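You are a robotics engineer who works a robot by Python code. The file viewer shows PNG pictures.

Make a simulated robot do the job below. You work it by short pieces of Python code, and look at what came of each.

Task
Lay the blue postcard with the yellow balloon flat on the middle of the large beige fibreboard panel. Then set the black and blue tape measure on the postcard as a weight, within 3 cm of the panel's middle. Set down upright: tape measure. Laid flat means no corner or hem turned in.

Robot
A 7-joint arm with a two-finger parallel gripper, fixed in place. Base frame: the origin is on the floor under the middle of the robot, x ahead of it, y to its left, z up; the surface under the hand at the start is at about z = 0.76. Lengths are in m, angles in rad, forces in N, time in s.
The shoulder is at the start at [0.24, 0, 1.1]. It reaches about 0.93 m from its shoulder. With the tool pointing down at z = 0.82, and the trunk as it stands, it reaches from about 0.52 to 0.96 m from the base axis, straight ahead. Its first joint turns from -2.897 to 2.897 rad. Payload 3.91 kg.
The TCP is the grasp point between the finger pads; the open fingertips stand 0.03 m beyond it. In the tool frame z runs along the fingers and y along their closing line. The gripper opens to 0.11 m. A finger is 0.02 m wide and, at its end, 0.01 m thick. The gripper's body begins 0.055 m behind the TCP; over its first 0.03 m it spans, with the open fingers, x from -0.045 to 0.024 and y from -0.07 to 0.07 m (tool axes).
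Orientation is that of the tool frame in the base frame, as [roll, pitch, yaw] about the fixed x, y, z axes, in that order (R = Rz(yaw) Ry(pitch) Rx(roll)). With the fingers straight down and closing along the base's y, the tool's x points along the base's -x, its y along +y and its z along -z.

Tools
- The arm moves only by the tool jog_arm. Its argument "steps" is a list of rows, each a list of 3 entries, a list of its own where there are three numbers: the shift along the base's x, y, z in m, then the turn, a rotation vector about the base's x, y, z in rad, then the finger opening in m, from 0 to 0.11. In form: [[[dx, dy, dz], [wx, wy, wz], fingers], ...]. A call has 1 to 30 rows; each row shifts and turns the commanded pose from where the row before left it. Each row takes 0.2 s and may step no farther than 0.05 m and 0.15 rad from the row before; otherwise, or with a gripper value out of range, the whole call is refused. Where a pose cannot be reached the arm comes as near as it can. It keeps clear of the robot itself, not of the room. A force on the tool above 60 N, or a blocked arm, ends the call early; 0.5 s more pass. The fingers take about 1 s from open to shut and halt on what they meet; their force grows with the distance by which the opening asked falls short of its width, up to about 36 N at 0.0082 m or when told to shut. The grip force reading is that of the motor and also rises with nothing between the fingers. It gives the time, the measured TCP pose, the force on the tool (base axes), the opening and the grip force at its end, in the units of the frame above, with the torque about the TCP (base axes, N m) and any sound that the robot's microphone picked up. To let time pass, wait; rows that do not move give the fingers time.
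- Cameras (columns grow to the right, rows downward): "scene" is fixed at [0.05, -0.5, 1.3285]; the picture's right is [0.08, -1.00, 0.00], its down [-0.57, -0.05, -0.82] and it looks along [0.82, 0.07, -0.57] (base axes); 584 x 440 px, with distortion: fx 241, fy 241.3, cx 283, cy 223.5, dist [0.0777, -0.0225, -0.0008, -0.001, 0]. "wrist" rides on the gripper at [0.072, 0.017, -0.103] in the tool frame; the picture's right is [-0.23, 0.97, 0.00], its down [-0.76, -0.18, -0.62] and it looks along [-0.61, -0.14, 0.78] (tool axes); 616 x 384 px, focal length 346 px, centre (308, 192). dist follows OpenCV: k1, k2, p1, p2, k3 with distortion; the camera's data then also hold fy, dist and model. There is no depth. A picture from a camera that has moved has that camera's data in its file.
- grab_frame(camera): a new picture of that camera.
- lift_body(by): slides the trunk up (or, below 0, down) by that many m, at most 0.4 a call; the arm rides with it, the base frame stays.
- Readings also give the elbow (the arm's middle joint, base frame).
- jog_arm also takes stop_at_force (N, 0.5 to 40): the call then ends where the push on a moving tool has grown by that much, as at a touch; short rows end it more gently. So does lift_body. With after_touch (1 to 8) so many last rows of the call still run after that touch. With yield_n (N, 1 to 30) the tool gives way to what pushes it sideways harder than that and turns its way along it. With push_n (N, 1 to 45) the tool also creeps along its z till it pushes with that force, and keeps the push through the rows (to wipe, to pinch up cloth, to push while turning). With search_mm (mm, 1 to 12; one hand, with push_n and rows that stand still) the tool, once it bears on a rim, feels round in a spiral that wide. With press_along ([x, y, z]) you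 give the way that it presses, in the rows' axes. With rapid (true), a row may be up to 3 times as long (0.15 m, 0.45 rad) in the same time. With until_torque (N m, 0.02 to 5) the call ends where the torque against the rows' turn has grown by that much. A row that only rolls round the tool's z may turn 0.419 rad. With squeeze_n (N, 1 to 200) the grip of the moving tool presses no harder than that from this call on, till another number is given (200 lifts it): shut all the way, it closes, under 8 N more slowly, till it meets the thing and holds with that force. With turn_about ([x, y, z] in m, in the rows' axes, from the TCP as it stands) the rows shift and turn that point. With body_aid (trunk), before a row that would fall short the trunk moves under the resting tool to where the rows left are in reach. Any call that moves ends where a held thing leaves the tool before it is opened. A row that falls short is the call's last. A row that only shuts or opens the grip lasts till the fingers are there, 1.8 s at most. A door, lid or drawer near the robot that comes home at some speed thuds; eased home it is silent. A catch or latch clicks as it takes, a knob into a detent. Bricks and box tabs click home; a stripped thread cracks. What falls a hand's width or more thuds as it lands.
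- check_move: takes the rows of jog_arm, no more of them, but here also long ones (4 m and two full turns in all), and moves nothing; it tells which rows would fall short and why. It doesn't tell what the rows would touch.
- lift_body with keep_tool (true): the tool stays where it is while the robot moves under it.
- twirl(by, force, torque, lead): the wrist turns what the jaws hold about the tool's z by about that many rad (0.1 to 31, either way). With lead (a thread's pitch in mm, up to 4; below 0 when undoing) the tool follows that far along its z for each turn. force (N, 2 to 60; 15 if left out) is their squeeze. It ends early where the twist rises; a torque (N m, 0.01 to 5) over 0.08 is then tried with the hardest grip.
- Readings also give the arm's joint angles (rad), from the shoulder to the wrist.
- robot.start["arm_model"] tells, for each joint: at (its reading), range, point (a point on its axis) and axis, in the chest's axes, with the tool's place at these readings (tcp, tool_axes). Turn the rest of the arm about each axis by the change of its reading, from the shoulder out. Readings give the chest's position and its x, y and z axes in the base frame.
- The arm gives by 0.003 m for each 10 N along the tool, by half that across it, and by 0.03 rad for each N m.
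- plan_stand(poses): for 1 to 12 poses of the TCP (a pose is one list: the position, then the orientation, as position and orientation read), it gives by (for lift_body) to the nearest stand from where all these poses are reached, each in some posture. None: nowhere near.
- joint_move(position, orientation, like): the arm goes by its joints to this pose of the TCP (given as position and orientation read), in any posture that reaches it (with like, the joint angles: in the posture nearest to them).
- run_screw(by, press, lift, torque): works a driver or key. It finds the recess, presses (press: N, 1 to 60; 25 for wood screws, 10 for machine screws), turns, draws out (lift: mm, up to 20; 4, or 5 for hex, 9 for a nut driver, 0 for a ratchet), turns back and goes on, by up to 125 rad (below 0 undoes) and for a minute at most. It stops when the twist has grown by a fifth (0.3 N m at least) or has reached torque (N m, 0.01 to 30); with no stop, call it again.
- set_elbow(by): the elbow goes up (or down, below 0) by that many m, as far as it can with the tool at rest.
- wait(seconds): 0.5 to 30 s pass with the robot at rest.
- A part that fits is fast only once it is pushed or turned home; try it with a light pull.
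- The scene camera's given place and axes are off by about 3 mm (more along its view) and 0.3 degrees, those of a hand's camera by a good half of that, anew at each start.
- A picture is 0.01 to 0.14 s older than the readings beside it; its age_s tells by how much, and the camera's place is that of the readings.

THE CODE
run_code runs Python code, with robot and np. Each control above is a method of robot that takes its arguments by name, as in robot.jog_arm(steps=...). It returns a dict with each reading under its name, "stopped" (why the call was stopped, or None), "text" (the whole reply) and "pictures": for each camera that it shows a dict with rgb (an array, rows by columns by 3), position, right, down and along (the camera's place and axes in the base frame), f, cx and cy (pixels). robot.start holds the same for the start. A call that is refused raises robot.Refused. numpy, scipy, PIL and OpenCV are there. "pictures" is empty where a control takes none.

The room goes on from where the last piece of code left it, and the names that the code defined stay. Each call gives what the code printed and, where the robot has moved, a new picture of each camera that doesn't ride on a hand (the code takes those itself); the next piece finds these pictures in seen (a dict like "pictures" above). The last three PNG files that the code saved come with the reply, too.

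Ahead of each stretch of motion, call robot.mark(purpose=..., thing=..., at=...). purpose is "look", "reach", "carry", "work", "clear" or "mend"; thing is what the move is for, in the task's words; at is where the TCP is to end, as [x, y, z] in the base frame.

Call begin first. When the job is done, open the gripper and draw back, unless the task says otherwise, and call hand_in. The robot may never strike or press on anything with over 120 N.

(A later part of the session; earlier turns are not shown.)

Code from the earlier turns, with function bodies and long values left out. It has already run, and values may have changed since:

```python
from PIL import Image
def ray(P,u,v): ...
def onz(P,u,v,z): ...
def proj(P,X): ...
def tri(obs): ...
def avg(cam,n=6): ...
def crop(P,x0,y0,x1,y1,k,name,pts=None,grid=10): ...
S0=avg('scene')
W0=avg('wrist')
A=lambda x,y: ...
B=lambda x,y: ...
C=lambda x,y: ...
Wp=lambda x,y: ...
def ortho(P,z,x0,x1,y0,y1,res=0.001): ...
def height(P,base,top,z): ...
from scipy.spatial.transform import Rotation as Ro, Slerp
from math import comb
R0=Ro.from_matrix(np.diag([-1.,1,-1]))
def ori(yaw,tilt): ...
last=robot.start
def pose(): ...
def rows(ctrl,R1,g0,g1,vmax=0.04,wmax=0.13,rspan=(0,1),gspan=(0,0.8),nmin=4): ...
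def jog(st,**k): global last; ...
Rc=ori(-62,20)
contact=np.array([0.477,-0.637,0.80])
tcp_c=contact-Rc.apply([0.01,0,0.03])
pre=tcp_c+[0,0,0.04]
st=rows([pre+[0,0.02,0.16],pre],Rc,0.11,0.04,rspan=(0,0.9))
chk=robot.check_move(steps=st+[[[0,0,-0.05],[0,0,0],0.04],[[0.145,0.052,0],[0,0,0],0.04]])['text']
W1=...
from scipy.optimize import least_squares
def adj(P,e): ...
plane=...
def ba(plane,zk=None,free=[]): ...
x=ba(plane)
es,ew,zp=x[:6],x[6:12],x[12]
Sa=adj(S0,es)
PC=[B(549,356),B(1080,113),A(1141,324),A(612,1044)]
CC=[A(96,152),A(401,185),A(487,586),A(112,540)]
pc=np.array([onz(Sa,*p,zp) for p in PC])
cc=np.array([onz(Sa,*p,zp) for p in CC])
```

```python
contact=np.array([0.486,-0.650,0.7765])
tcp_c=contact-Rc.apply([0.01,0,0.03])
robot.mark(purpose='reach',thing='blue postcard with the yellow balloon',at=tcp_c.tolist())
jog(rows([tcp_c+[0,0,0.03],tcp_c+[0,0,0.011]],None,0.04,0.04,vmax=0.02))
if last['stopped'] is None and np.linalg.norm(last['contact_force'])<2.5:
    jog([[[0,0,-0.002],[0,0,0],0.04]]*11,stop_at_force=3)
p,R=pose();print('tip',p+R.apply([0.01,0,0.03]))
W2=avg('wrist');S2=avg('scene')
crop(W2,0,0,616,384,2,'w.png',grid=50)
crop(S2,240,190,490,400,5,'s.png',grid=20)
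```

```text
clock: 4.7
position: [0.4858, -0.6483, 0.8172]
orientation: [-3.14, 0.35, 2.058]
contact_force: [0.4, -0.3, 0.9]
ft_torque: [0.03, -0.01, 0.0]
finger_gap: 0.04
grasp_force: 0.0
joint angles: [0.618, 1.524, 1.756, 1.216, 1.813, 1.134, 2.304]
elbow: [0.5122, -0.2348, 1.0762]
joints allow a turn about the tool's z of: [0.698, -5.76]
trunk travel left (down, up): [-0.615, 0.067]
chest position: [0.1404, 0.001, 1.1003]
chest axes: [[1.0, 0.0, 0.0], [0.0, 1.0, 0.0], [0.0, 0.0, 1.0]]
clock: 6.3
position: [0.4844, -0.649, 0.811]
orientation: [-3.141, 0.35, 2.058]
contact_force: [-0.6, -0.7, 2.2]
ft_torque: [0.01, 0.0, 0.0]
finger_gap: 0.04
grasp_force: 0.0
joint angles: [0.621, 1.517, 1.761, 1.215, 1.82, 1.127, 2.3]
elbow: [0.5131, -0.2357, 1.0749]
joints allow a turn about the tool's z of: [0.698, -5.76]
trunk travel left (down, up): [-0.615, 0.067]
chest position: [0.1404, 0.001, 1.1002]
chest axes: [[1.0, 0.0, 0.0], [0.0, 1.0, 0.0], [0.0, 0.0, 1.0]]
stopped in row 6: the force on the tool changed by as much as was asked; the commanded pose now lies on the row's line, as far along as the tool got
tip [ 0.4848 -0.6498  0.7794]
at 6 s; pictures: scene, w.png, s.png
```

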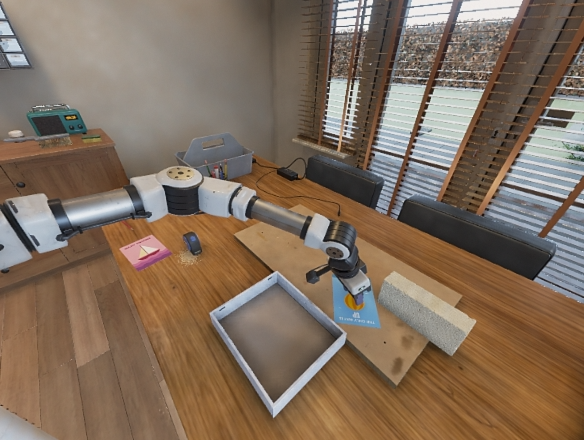

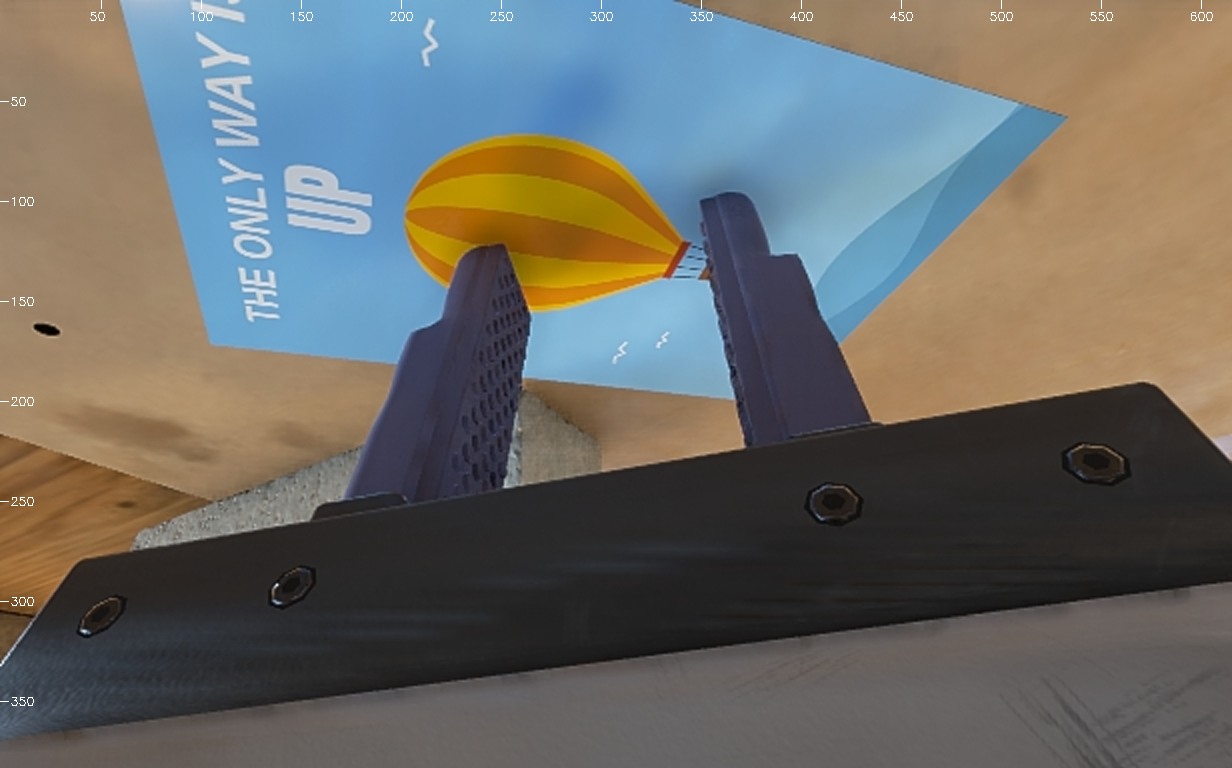

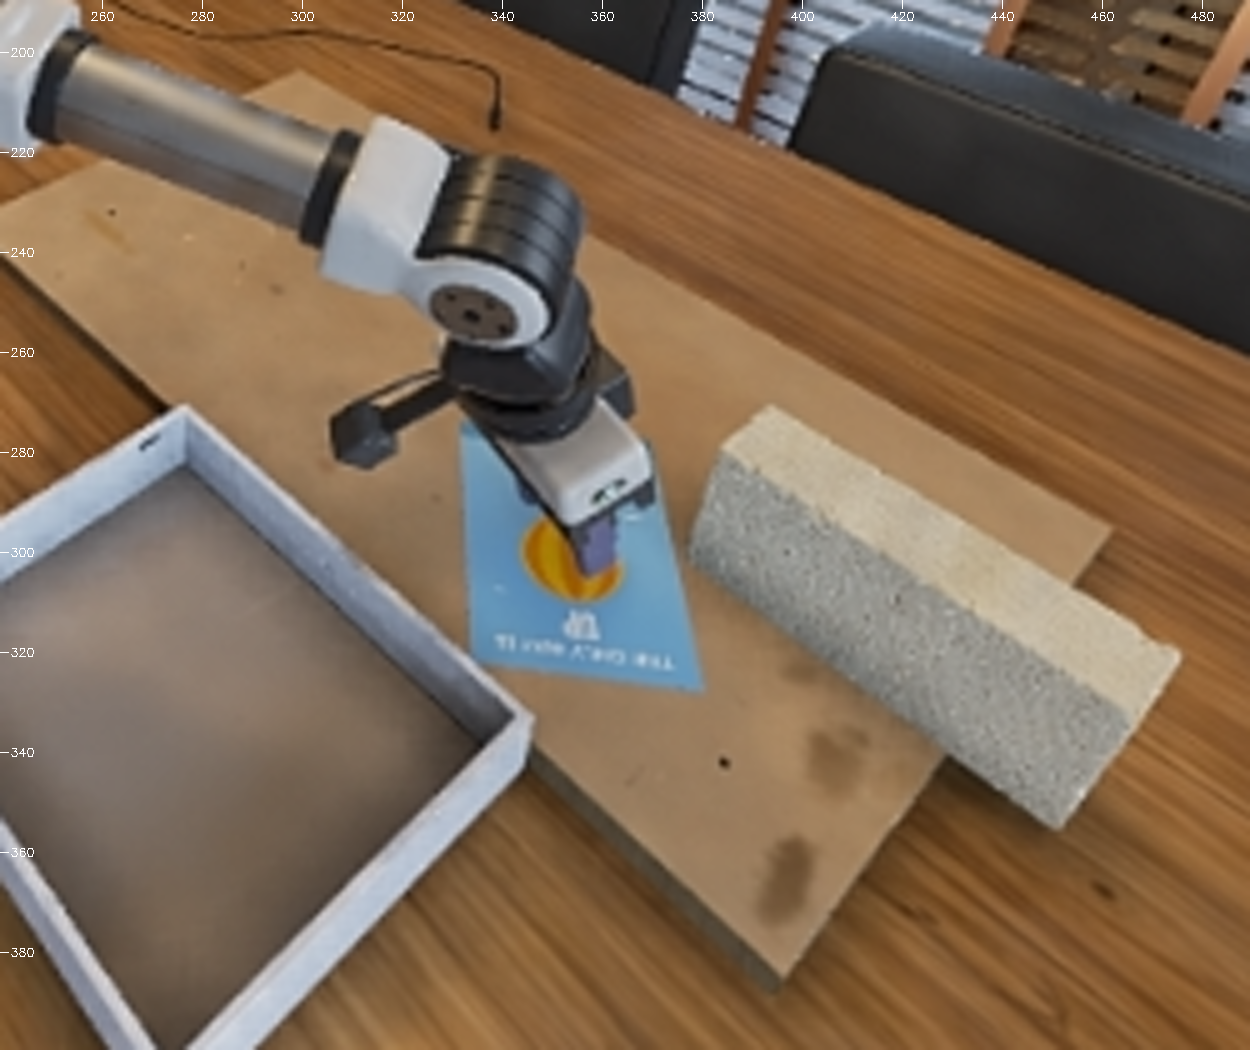

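```python
x=ba(plane,zk=0.779);es,ew,zp=x[:6],x[6:12],x[12]
Sa=adj(S0,es)
pc=np.array([onz(Sa,*p,zp) for p in PC]);cc=np.array([onz(Sa,*p,zp) for p in CC])
mid=pc.mean(0);d=mid-cc.mean(0);print(mid,d)
p,R=pose()
st=rows([p+d],None,0.04,0.04,vmax=0.012)
chk=robot.check_move(steps=st)['text'];print(len(st),chk)
if 'every row is in reach' in chk:
    robot.mark(purpose='carry',thing='blue postcard with the yellow balloon',at=(p+d).tolist())
    jog([[[0,0,0],[0,0,0],0.04]]*2+st,push_n=5,press_along=[0,0,-1])
    W3=avg('wrist');S3=avg('scene')
    crop(W3,0,0,616,384,2,'w.png',grid=50,pts=proj(adj(W3,ew),np.r_[cc+d,[mid]]))
    crop(S3,220,180,490,400,5,'s.png',grid=20,pts=proj(Sa,np.r_[cc+d,[mid]]))
```

```text
es [ 0.0031  0.0024 -0.005  -0.0046  0.0025 -0.0016] ew [ 0.0021  0.003   0.001  -0.003   0.0017  0.0012] z 0.7786560372439081 +- 0.000929092054669429 cost 8.684556738737133
[-0.2 -0.2  0.3  0.   0.2  0.4 -0.6  0.2 -0.7 -0.1  0.2 -0.   0.1  0.2
 -0.2  0.6  1.1 -0.3 -0.   0.1  1.   0.3  0.5  0.  -0.3 -0.2  0.6 -0.5
  0.3  0.1  0.1 -0.3  0.3 -0.4 -0.1 -0.1 -0.6  0.2 -0.1  1.  -0.5  0.3
 -0.3  0.3 -0.2  0.4 -0.1  0.3 -0.1 -0.4 -0.2 -0.2  0.1 -0.4  0.  -0.2
 -0.2 -0.2 -0.2 -0.1  1.   0.8 -1.  -0.9  0.5 -0.3  1.   1.5  0.3 -1.
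  0.6  0.4 -0.3]
[ 0.6303 -0.6072  0.7787] [0.1442 0.0535 0.    ]
20 every row is in reach
clock: 10.9
position: [0.6273, -0.5963, 0.8122]
orientation: [-3.14, 0.352, 2.058]
contact_force: [-0.9, 0.4, 4.4]
ft_torque: [0.0, -0.02, 0.01]
finger_gap: 0.04
grasp_force: 0.1
joint angles: [0.429, 1.503, 1.745, 1.112, 1.731, 1.072, 2.616]
elbow: [0.5511, -0.1801, 1.0681]
joints allow a turn about the tool's z of: [0.349, -5.76]
trunk travel left (down, up): [-0.615, 0.067]
chest position: [0.1401, 0.0013, 1.1003]
chest axes: [[1.0, 0.0, 0.0004], [0.0, 1.0, -0.0003], [-0.0004, 0.0003, 1.0]]
at 11 s; pictures: scene, w.png, s.png
```

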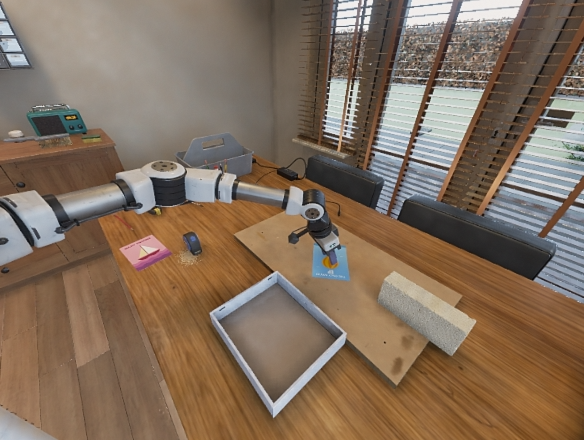

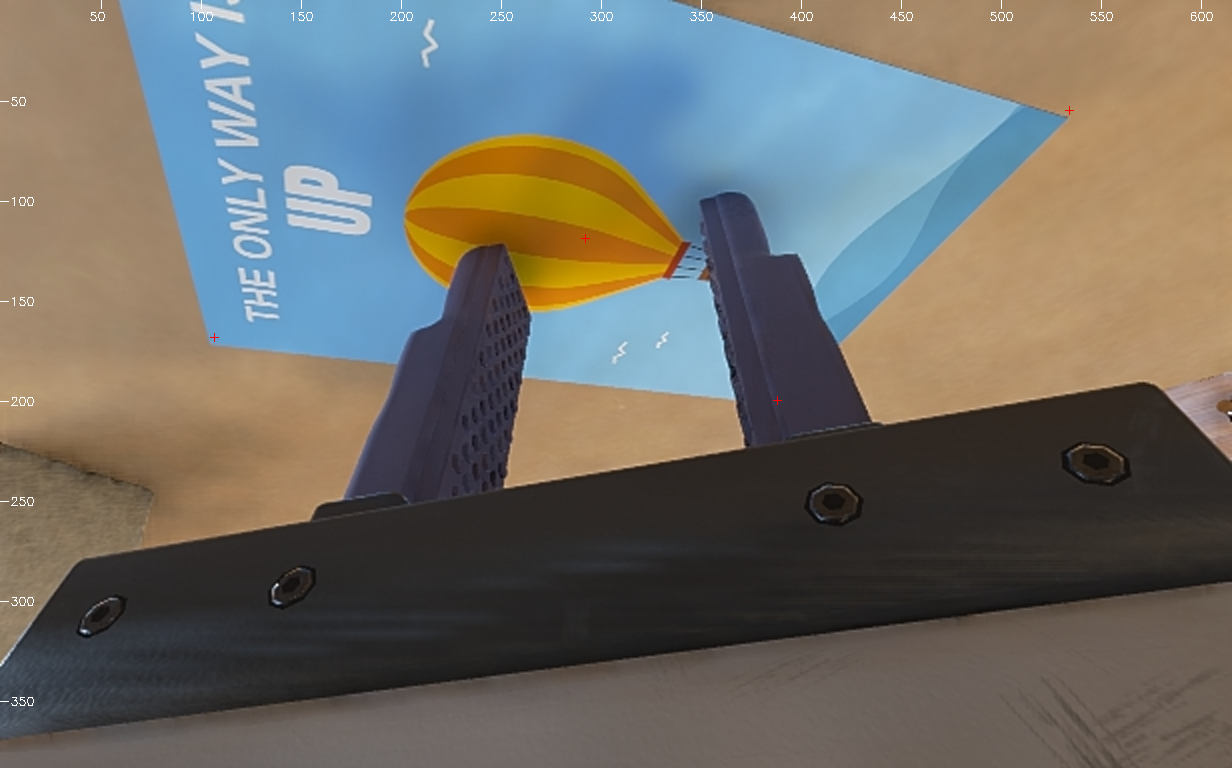

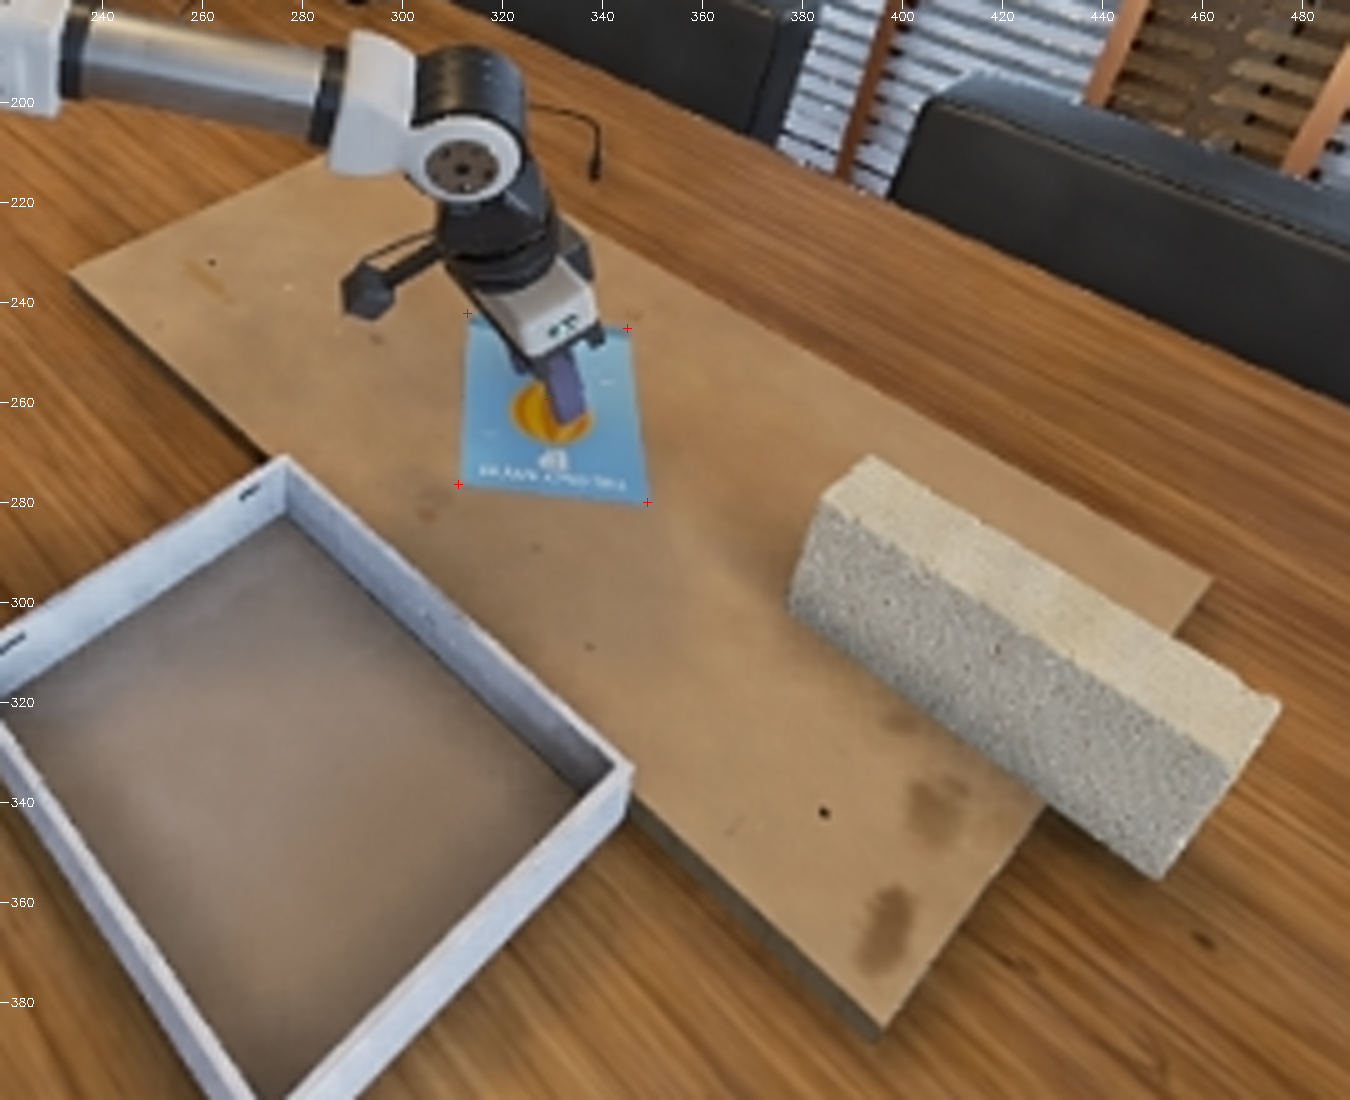

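```python
Wa=adj(W0,ew)
for n,s_,w_ in [('button',B(222,388),C(683,672)),('slot',B(260,494),C(418,503)),('slotL',B(238,501),C(474,448)),('slotR',B(283,486),C(360,558)),('tray',B(897,647),Wp(604,92)),('botR',B(290,503),C(316,545))]:
    print(n,*tri([(Sa,*s_),(Wa,*w_)]))
zt=0.762
print('bottom edge',onz(Wa,*C(316,545),zt),onz(Wa,*C(445,415),zt),onz(Sa,*B(235,522),zt),onz(Sa,*B(290,503),zt))
print('slot',onz(Wa,*C(360,558),0.78),onz(Wa,*C(474,448),0.78))
for z in (0.81,0.82,0.83):
    print(z,onz(Wa,*C(755,912),z),onz(Wa,*C(928,780),z),onz(Sa,*B(147,357),z),onz(Sa,*B(222,333),z))
crop(S3,170,220,215,270,20,'a.png',grid=5)
```

```text
button [ 0.6474 -0.1529  0.8231] [np.float64(0.0005684831105417591), np.float64(0.0005684831105420253)]
slot [ 0.6394 -0.1615  0.7723] [np.float64(0.000445933192585857), np.float64(0.0004459331925860239)]
slotL [ 0.6318 -0.156   0.7745] [np.float64(7.551330160376924e-06), np.float64(7.551330160289385e-06)]
slotR [ 0.6467 -0.168   0.771 ] [np.float64(0.0008265094075891825), np.float64(0.0008265094075892291)]
tray [ 0.546  -0.4435  0.8006] [np.float64(0.0006460948547448197), np.float64(0.0006460948547447546)]
botR [ 0.6488 -0.168   0.7593] [np.float64(0.0007557771476738379), np.float64(0.0007557771476738799)]
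bottom edge [ 0.6477 -0.1687  0.762 ] [ 0.6315 -0.1534  0.762 ] [ 0.6322 -0.1519  0.762 ] [ 0.6456 -0.1705  0.762 ]
slot [ 0.6425 -0.1723  0.78  ] [ 0.6293 -0.1593  0.78  ]
0.81 [ 0.697 -0.123  0.81 ] [ 0.6803 -0.1045  0.81  ] [ 0.6806 -0.1047  0.81  ] [ 0.7    -0.1296  0.81  ]
0.82 [ 0.6903 -0.1307  0.82  ] [ 0.674  -0.1126  0.82  ] [ 0.6684 -0.1124  0.82  ] [ 0.6873 -0.1368  0.82  ]
0.83 [ 0.6835 -0.1383  0.83  ] [ 0.6676 -0.1207  0.83  ] [ 0.6562 -0.12    0.83  ] [ 0.6747 -0.144   0.83  ]
at 11 s; pictures: a.png
```

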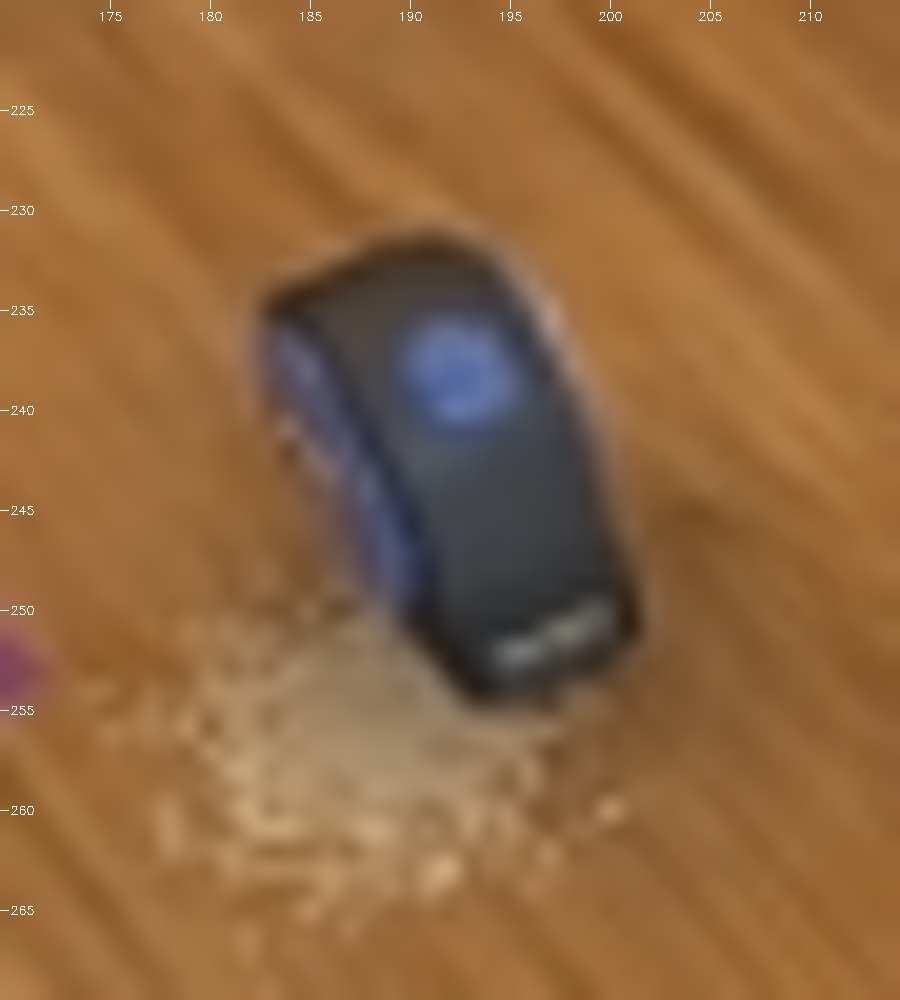

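```python
Rg=ori(44,20)
g=np.array([0.663,-0.137,0.797])
pre=g-Rg.apply([0,0,0.085])
p,R=pose()
st=rows([p+[0,0,0.15],pre-Rg.apply([0,0,0.10]),pre],Rg,0.04,0.075,rspan=(0.05,0.88),gspan=(0.25,0.7),vmax=0.048)
Rp=ori(-2,20);pl=np.r_[mid[:2],0.813]
chk=robot.check_move(steps=st+[[(g-pre).tolist(),[0,0,0],0.075],[[0,0,0.08],[0,0,0],0.03],[(pl-g).tolist(),(Rp*Rg.inv()).as_rotvec().tolist(),0.03],[[0,0,-0.085],[0,0,0],0.03]])['text'];print(len(st),chk,st[:3])
if 'every row is in reach' in chk:
    robot.mark(purpose='reach',thing='black and blue tape measure',at=g.tolist())
    jog(st)
    W4=avg('wrist');S4=avg('scene')
    crop(W4,0,0,616,384,2,'w.png',grid=50,pts=proj(adj(W4,ew),[g,[0.6474,-0.1529,0.8231],[0.6394,-0.1615,0.7723]]))
    crop(S4,140,160,400,310,5,'s.png',grid=20,pts=proj(Sa,np.r_[cc+d,[mid]]))
```

```text
26 every row is in reach [[[-7.246999023102774e-07, 3.0798596902026354e-05, 0.0022254999941305753], [0.0, 0.0, 0.0], 0.04], [[-1.02656336607998e-05, 0.0004423301840841276, 0.006425974850743477], [0.0, 0.0, 0.0], 0.04], [[-4.120221066594709e-05, 0.0018235253170119092, 0.010137929922540145], [0.0, 0.0, 0.0], 0.04]]
clock: 16.5
position: [0.6437, -0.156, 0.8709]
orientation: [-3.14, 0.349, -2.375]
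contact_force: [-0.1, -0.1, -0.1]
ft_torque: [0.02, 0.01, -0.02]
finger_gap: 0.0742
grasp_force: 0.1
joint angles: [-0.503, 1.791, 1.798, 2.133, 1.744, 1.517, 0.737]
elbow: [0.5623, 0.1399, 1.1689]
joints allow a turn about the tool's z of: [2.269, -3.84]
trunk travel left (down, up): [-0.615, 0.067]
chest position: [0.1404, 0.001, 1.1002]
chest axes: [[1.0, 0.0, 0.0], [0.0, 1.0, 0.0], [0.0, 0.0, 1.0]]
at 17 s; pictures: scene, w.png, s.png
```

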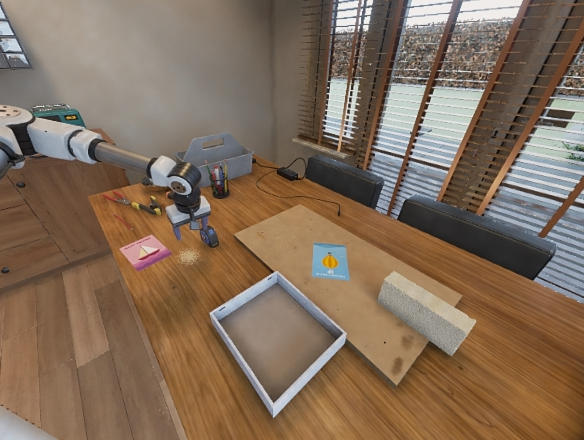

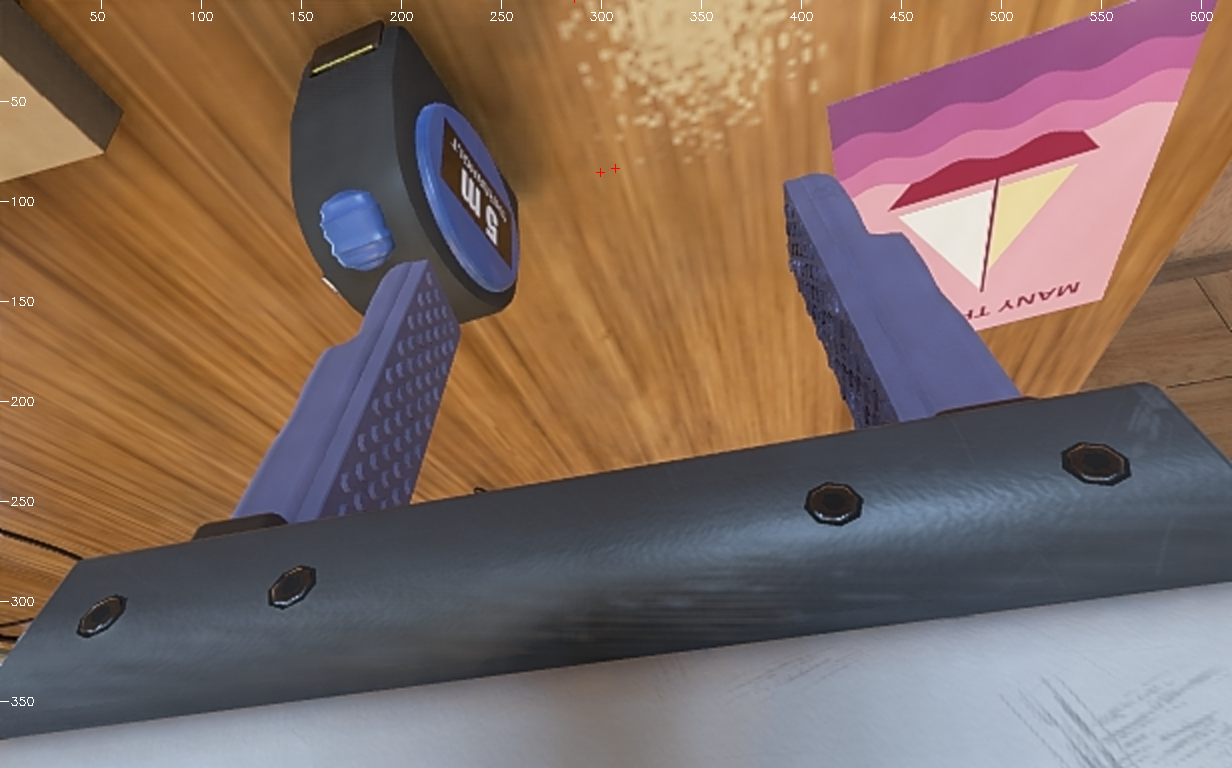

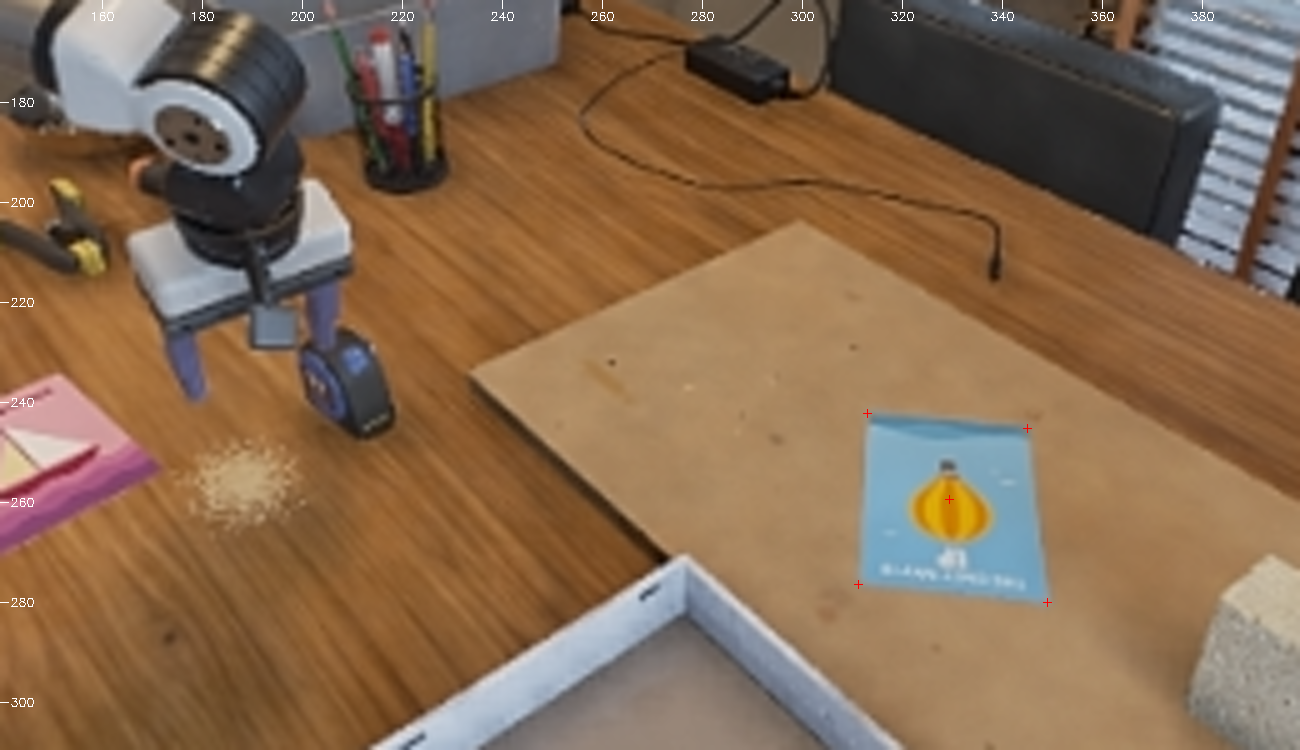

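```python
W5=avg('wrist');S5=avg('scene')
print(np.abs(W5['rgb'].astype(int)-W4['rgb']).mean(),np.abs(W5['rgb'].astype(int)-W4['rgb']).max())
crop(W5,130,0,290,175,6,'w.png',grid=10)
crop(S5,185,210,230,255,20,'a.png',grid=5)
df=np.abs(S5['rgb'].astype(int)-S0['rgb']).sum(2)
Image.fromarray(np.clip(df*2,0,255).astype(np.uint8)).resize((584*2,440*2)).save('b.png')
```

```text
3.474569917929293 8
at 17 s; pictures: w.png, a.png, b.png
```

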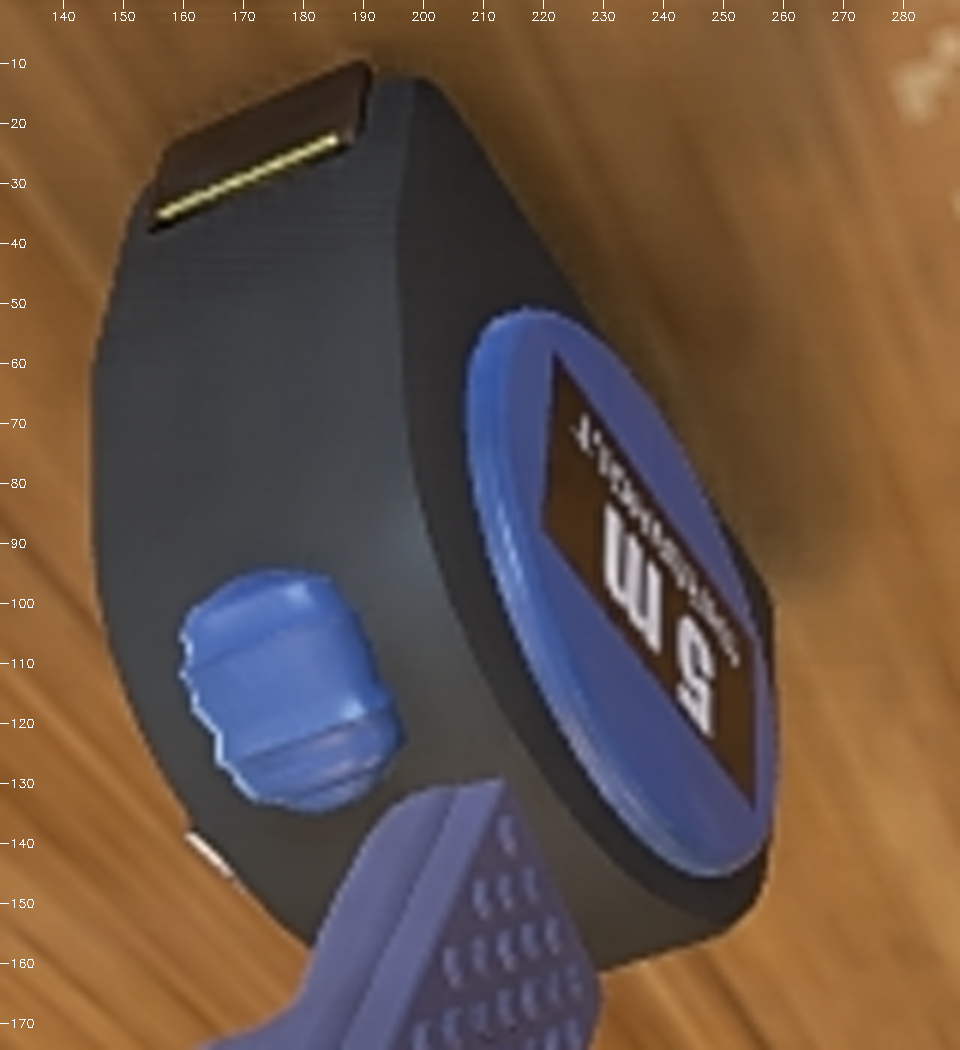

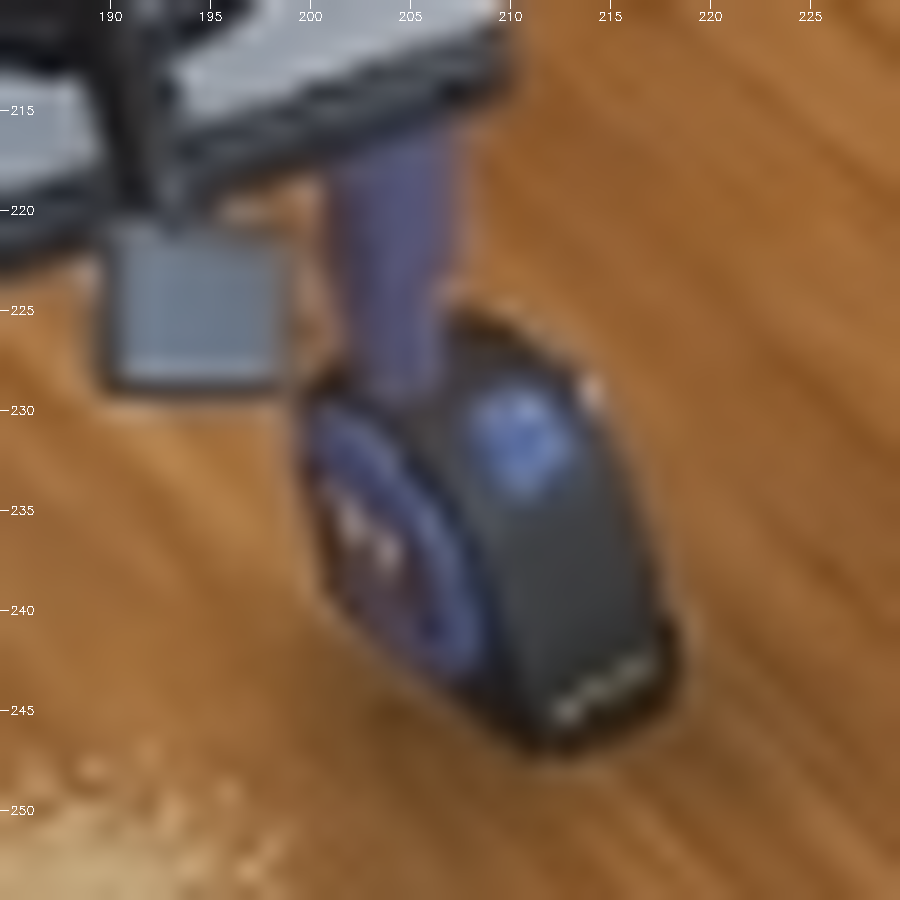

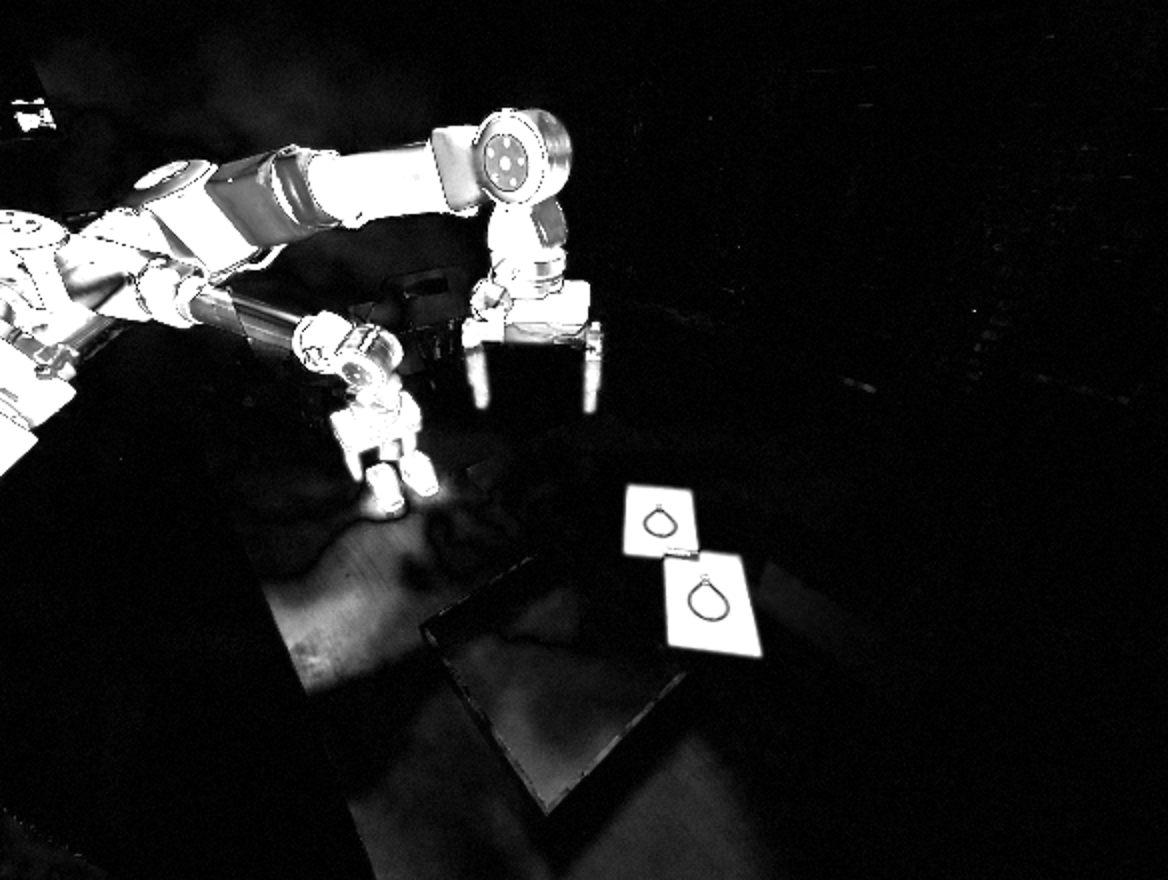

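```python
Wb=adj(W5,ew)
D=lambda x,y:(130+x/6-.5,y/6-.5);E=lambda x,y:(185+x/20-.5,210+y/20-.5)
print('button',*tri([(Wb,*D(290,690)),(Sa,*E(520,440))]))
print('slot',*tri([(Wb,*D(247,178)),(Sa,*E(603,688))]))
print('5m',*tri([(Wb,*D(655,610)),(Sa,*E(368,535))]))
print('clip',*tri([(Wb,*D(210,855)),(Sa,*E(592,388))]))
a,b=onz(Wb,*D(158,217),0.772),onz(Wb,*D(336,139),0.772);print('slot',a,b,np.degrees(np.arctan2(*(b-a)[1::-1]))-90)
a,b=onz(Wb,*D(440,95),0.761),onz(Wb,*D(770,590),0.761);print('bottom',a,b,np.degrees(np.arctan2(*(b-a)[1::-1])))
for e in [((542,525),(753,812)),((555,352),(752,635))]:
    a2,b2=onz(Wb,*D(*e[0]),0.8),onz(Wb,*D(*e[1]),0.8);print('label',np.degrees(np.arctan2(*(b2-a2)[1::-1])))
u=(b-a)/np.linalg.norm(b-a);n=np.array([-u[1],u[0],0])
def onpl(P,uv,q,n):
    o,dd=ray(P,*uv);return o+dd*((q-o)@n)/(dd@n)
for off in (0,0.002,0.004):
    L=np.array([onpl(Wb,D(*q),a+off*n,n) for q in [(542,525),(753,812),(555,352),(752,635)]]);print(off,L.mean(0),L[:,2])
print('outline',np.array([onpl(Wb,D(*q),a,n) for q in [(412,80),(396,300),(420,540),(490,720),(600,860),(720,925),(770,860),(776,620)]]))
print('panel corner',onz(Wb,*Wp(104,153),zp),pc[0],height(Wb,Wp(104,153),Wp(123,115),zp))
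p,R=pose();print('tips',p+R.apply([[0.01,-0.04,0.03],[-0.01,-0.04,0.03]]))
```

```text
button [ 0.7025 -0.1938  0.8109] [np.float64(0.00026397039923313487), np.float64(0.0002639703992334342)]
slot [ 0.686  -0.2069  0.7685] [np.float64(1.2510784972355912e-05), np.float64(1.2510784972196973e-05)]
5m [ 0.7005 -0.1624  0.7881] [np.float64(0.0007724515062725677), np.float64(0.000772451506272454)]
clip [ 0.7386 -0.1933  0.7988] [np.float64(0.0028937433933375325), np.float64(0.002893743393337468)]
slot [ 0.691  -0.2129  0.772 ] [ 0.6762 -0.2013  0.772 ] 51.96790335377031
bottom [ 0.6749 -0.1936  0.761 ] [ 0.7149 -0.1425  0.761 ] 51.933043315598454
label 50.754778458467996
label 51.994342996901025
0 [ 0.6999 -0.1616  0.7849] [0.7965 0.7982 0.7726 0.7725]
0.002 [ 0.6963 -0.1629  0.789 ] [0.8003 0.8019 0.777  0.7769]
0.004 [ 0.6927 -0.1643  0.7932] [0.8042 0.8057 0.7814 0.7813]
outline [[ 0.6726 -0.1965  0.7644]
 [ 0.6739 -0.1949  0.7928]
 [ 0.6779 -0.1897  0.8146]
 [ 0.6846 -0.1811  0.8245]
 [ 0.6951 -0.1677  0.8262]
 [ 0.7084 -0.1508  0.8181]
 [ 0.7149 -0.1425  0.8018]
 [ 0.7158 -0.1413  0.7645]]
panel corner [ 0.7385 -0.2574  0.7787] [ 0.7351 -0.262   0.7787] (array([ 0.7385, -0.2574,  0.7787]), np.float64(-0.016999999999999932), np.float64(0.6022543663806388))
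tips [[ 0.6721 -0.1843  0.8393]
 [ 0.6856 -0.1712  0.8462]]
at 17 s; pictures: none, as the robot has not moved
```

```python
Rg=ori(52,20);ctr=np.array([0.710,-0.1755,0.792])
g=ctr-Rg.apply([0,0,0.011]);ab=g-Rg.apply([0,0,0.095])
p,R=pose()
st=rows([(p+ab)/2+[0,0,0.005],ab,ab,g-Rg.apply([0,0,0.06]),g],Rg,0.075,0.085,vmax=0.022,rspan=(0,0.5),gspan=(0,0.25))
q=p.copy()
for r in st:
    q+=r[0];print(round((q-ctr)@n,4),round(q[2]-0.0316,4),r[2])
chk=robot.check_move(steps=st)['text'];print(chk)
if 'every row is in reach' in chk:
    robot.mark(purpose='reach',thing='black and blue tape measure',at=g.tolist())
    jog(st)
    W6=avg('wrist');S6=avg('scene')
    crop(W6,0,0,616,384,2,'w.png',grid=50,pts=proj(adj(W6,ew),[ctr,[0.684,-0.207,0.772]]))
    crop(S6,160,180,280,280,8,'s.png',grid=20)
```

```text
0.0605 0.841 0.079
0.0503 0.8453 0.083
0.0349 0.8506 0.085
0.0154 0.8538 0.085
0.002 0.8398 0.085
0.0003 0.8194 0.085
0.0 0.8006 0.085
-0.0 0.7851 0.085
-0.0 0.7746 0.085
-0.0 0.7707 0.085
every row is in reach
clock: 18.9
position: [0.7066, -0.1796, 0.8057]
orientation: [3.139, 0.345, -2.233]
contact_force: [0.3, 1.2, 1.5]
ft_torque: [-0.02, 0.02, -0.01]
finger_gap: 0.0862
grasp_force: 0.0
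joint angles: [-0.361, 1.676, 1.918, 1.829, 1.796, 1.463, 0.731]
elbow: [0.5873, 0.0971, 1.1258]
joints allow a turn about the tool's z of: [2.269, -4.014]
trunk travel left (down, up): [-0.615, 0.067]
chest position: [0.1404, 0.001, 1.1002]
chest axes: [[1.0, 0.0, 0.0], [0.0, 1.0, 0.0], [0.0, 0.0, 1.0]]
at 19 s; pictures: scene, w.png, s.png
```

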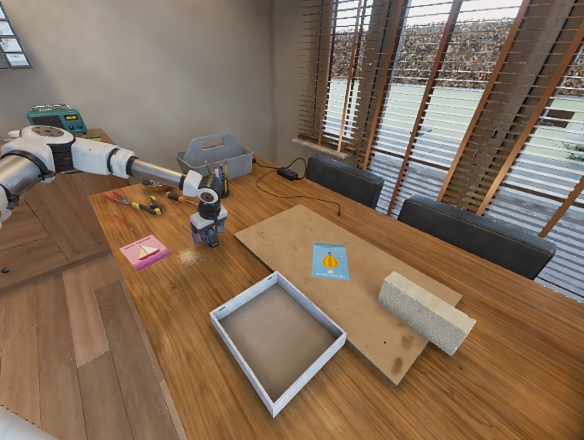

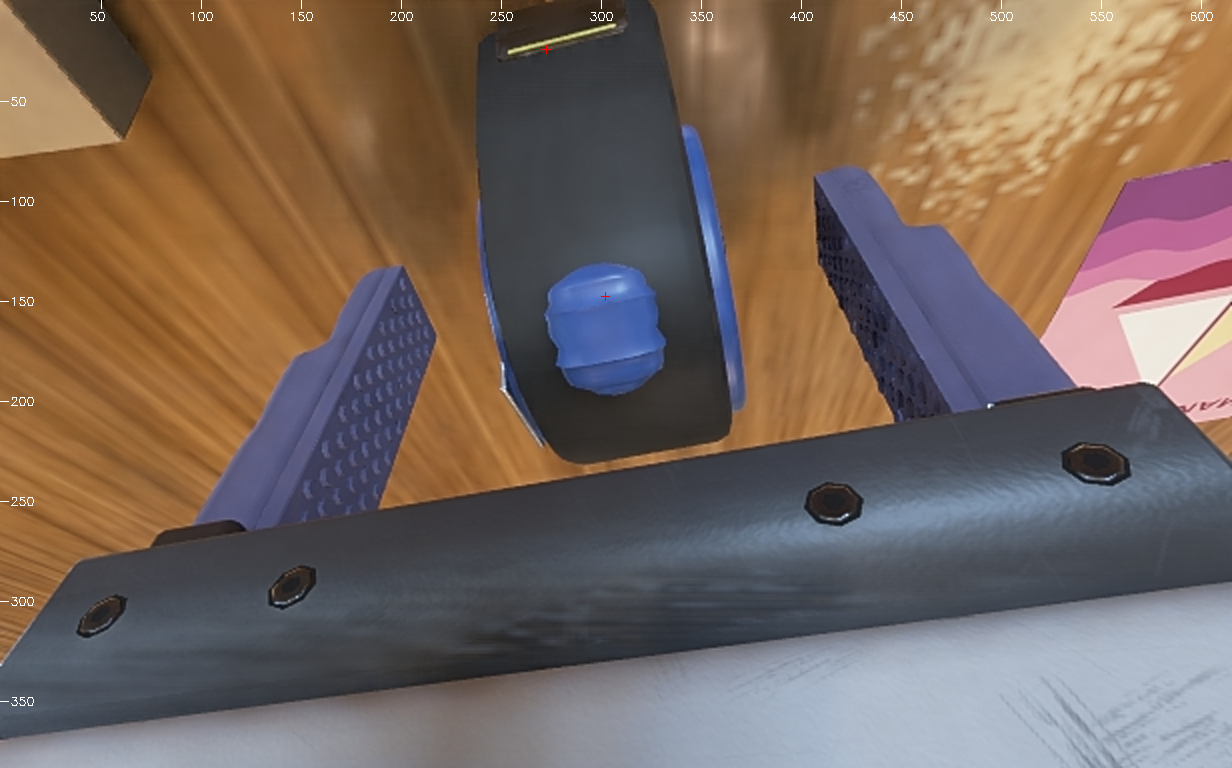

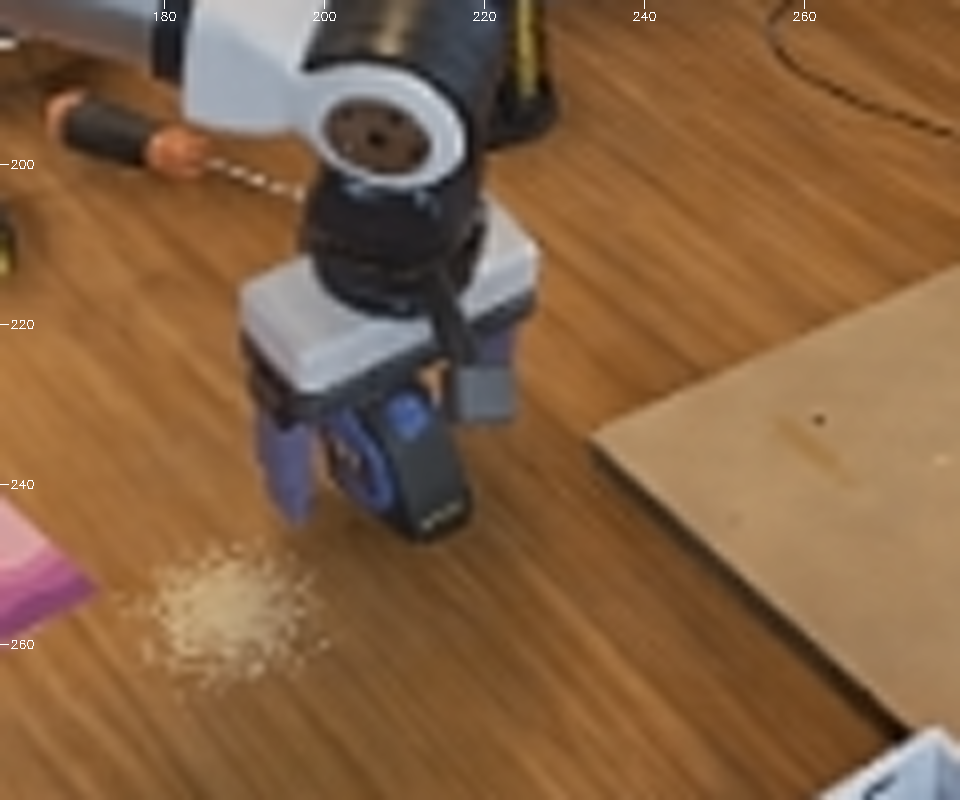

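```python
jog([[[0,0,0],[0,0,0],0.0]],squeeze_n=25)
pg,Rgm=pose()
W7=avg('wrist')
crop(W7,0,0,616,384,2,'w.png',grid=50,pts=proj(adj(W7,ew),[ctr,[0.684,-0.207,0.772]]))
```

```text
clock: 21.7
position: [0.7065, -0.1797, 0.8053]
orientation: [3.142, 0.345, -2.234]
contact_force: [1.2, 0.0, -0.9]
mean force: [0.05, -0.06, -0.01]
ft_torque: [-0.03, 0.0, 0.05]
finger_gap: 0.0321
grasp_force: 21.8
joint angles: [-0.361, 1.676, 1.918, 1.831, 1.799, 1.461, 0.728]
elbow: [0.5883, 0.0974, 1.1252]
joints allow a turn about the tool's z of: [2.269, -4.014]
trunk travel left (down, up): [-0.615, 0.067]
chest position: [0.1404, 0.001, 1.1002]
chest axes: [[1.0, 0.0, 0.0], [0.0, 1.0, 0.0], [0.0, 0.0, 1.0]]
at 22 s; pictures: scene, w.png
```

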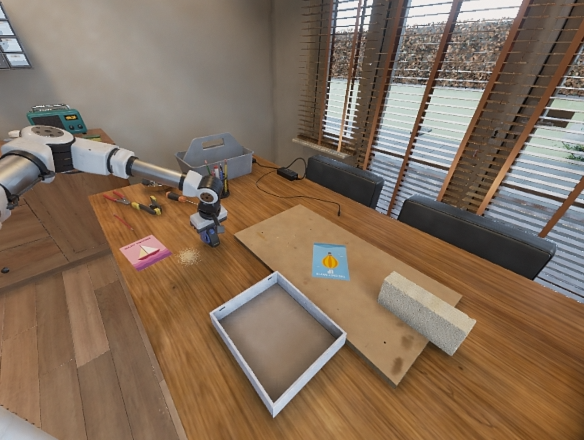

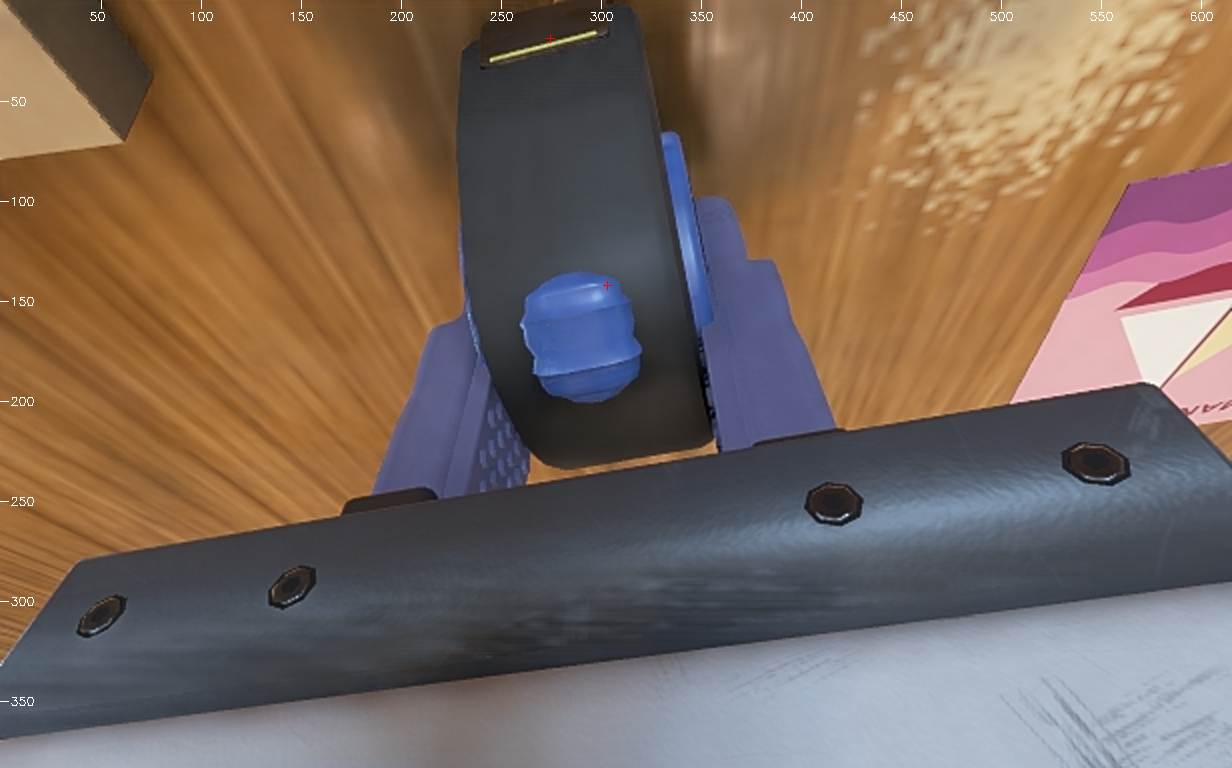

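```python
dR=Ro.from_euler('z',-54,degrees=True);Rp=dR*Rgm
off=dR.apply(ctr-pg)
pl=np.r_[mid[:2]-off[:2],pg[2]+0.018];ap=pl+[0,0,0.012]
st=rows([pg+[0,0,0.15],ap+[0,0,0.12],ap],Rp,0,0,vmax=0.04,rspan=(0.08,0.88))
chk=robot.check_move(steps=st+[[[0,0,-0.02],[0,0,0],0]])['text'];print(len(st),chk,pl)
if 'every row is in reach' in chk:
    robot.mark(purpose='carry',thing='black and blue tape measure',at=pl.tolist())
    jog(st)
    W8=avg('wrist');S8=avg('scene')
    crop(W8,0,0,616,384,2,'w.png',grid=50,pts=proj(adj(W8,ew),np.r_[cc+d,[mid]]))
    crop(S8,220,180,490,400,5,'s.png',grid=20,pts=proj(Sa,np.r_[cc+d,[mid],pc]))
```

```text
20 every row is in reach [ 0.6248 -0.6068  0.8233]
clock: 26.1
position: [0.6265, -0.605, 0.8344]
orientation: [3.136, 0.343, 3.106]
contact_force: [0.3, 0.5, -3.4]
ft_torque: [-0.03, -0.03, 0.02]
finger_gap: 0.0321
grasp_force: 21.6
joint angles: [0.679, 1.562, 1.819, 0.838, 1.759, 1.363, 1.604]
elbow: [0.4952, -0.2546, 1.0863]
joints allow a turn about the tool's z of: [1.396, -4.712]
trunk travel left (down, up): [-0.615, 0.067]
chest position: [0.1405, 0.0008, 1.1008]
chest axes: [[1.0, 0.0, -0.0002], [0.0, 1.0, 0.0002], [0.0002, -0.0002, 1.0]]
at 26 s; pictures: scene, w.png, s.png
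```

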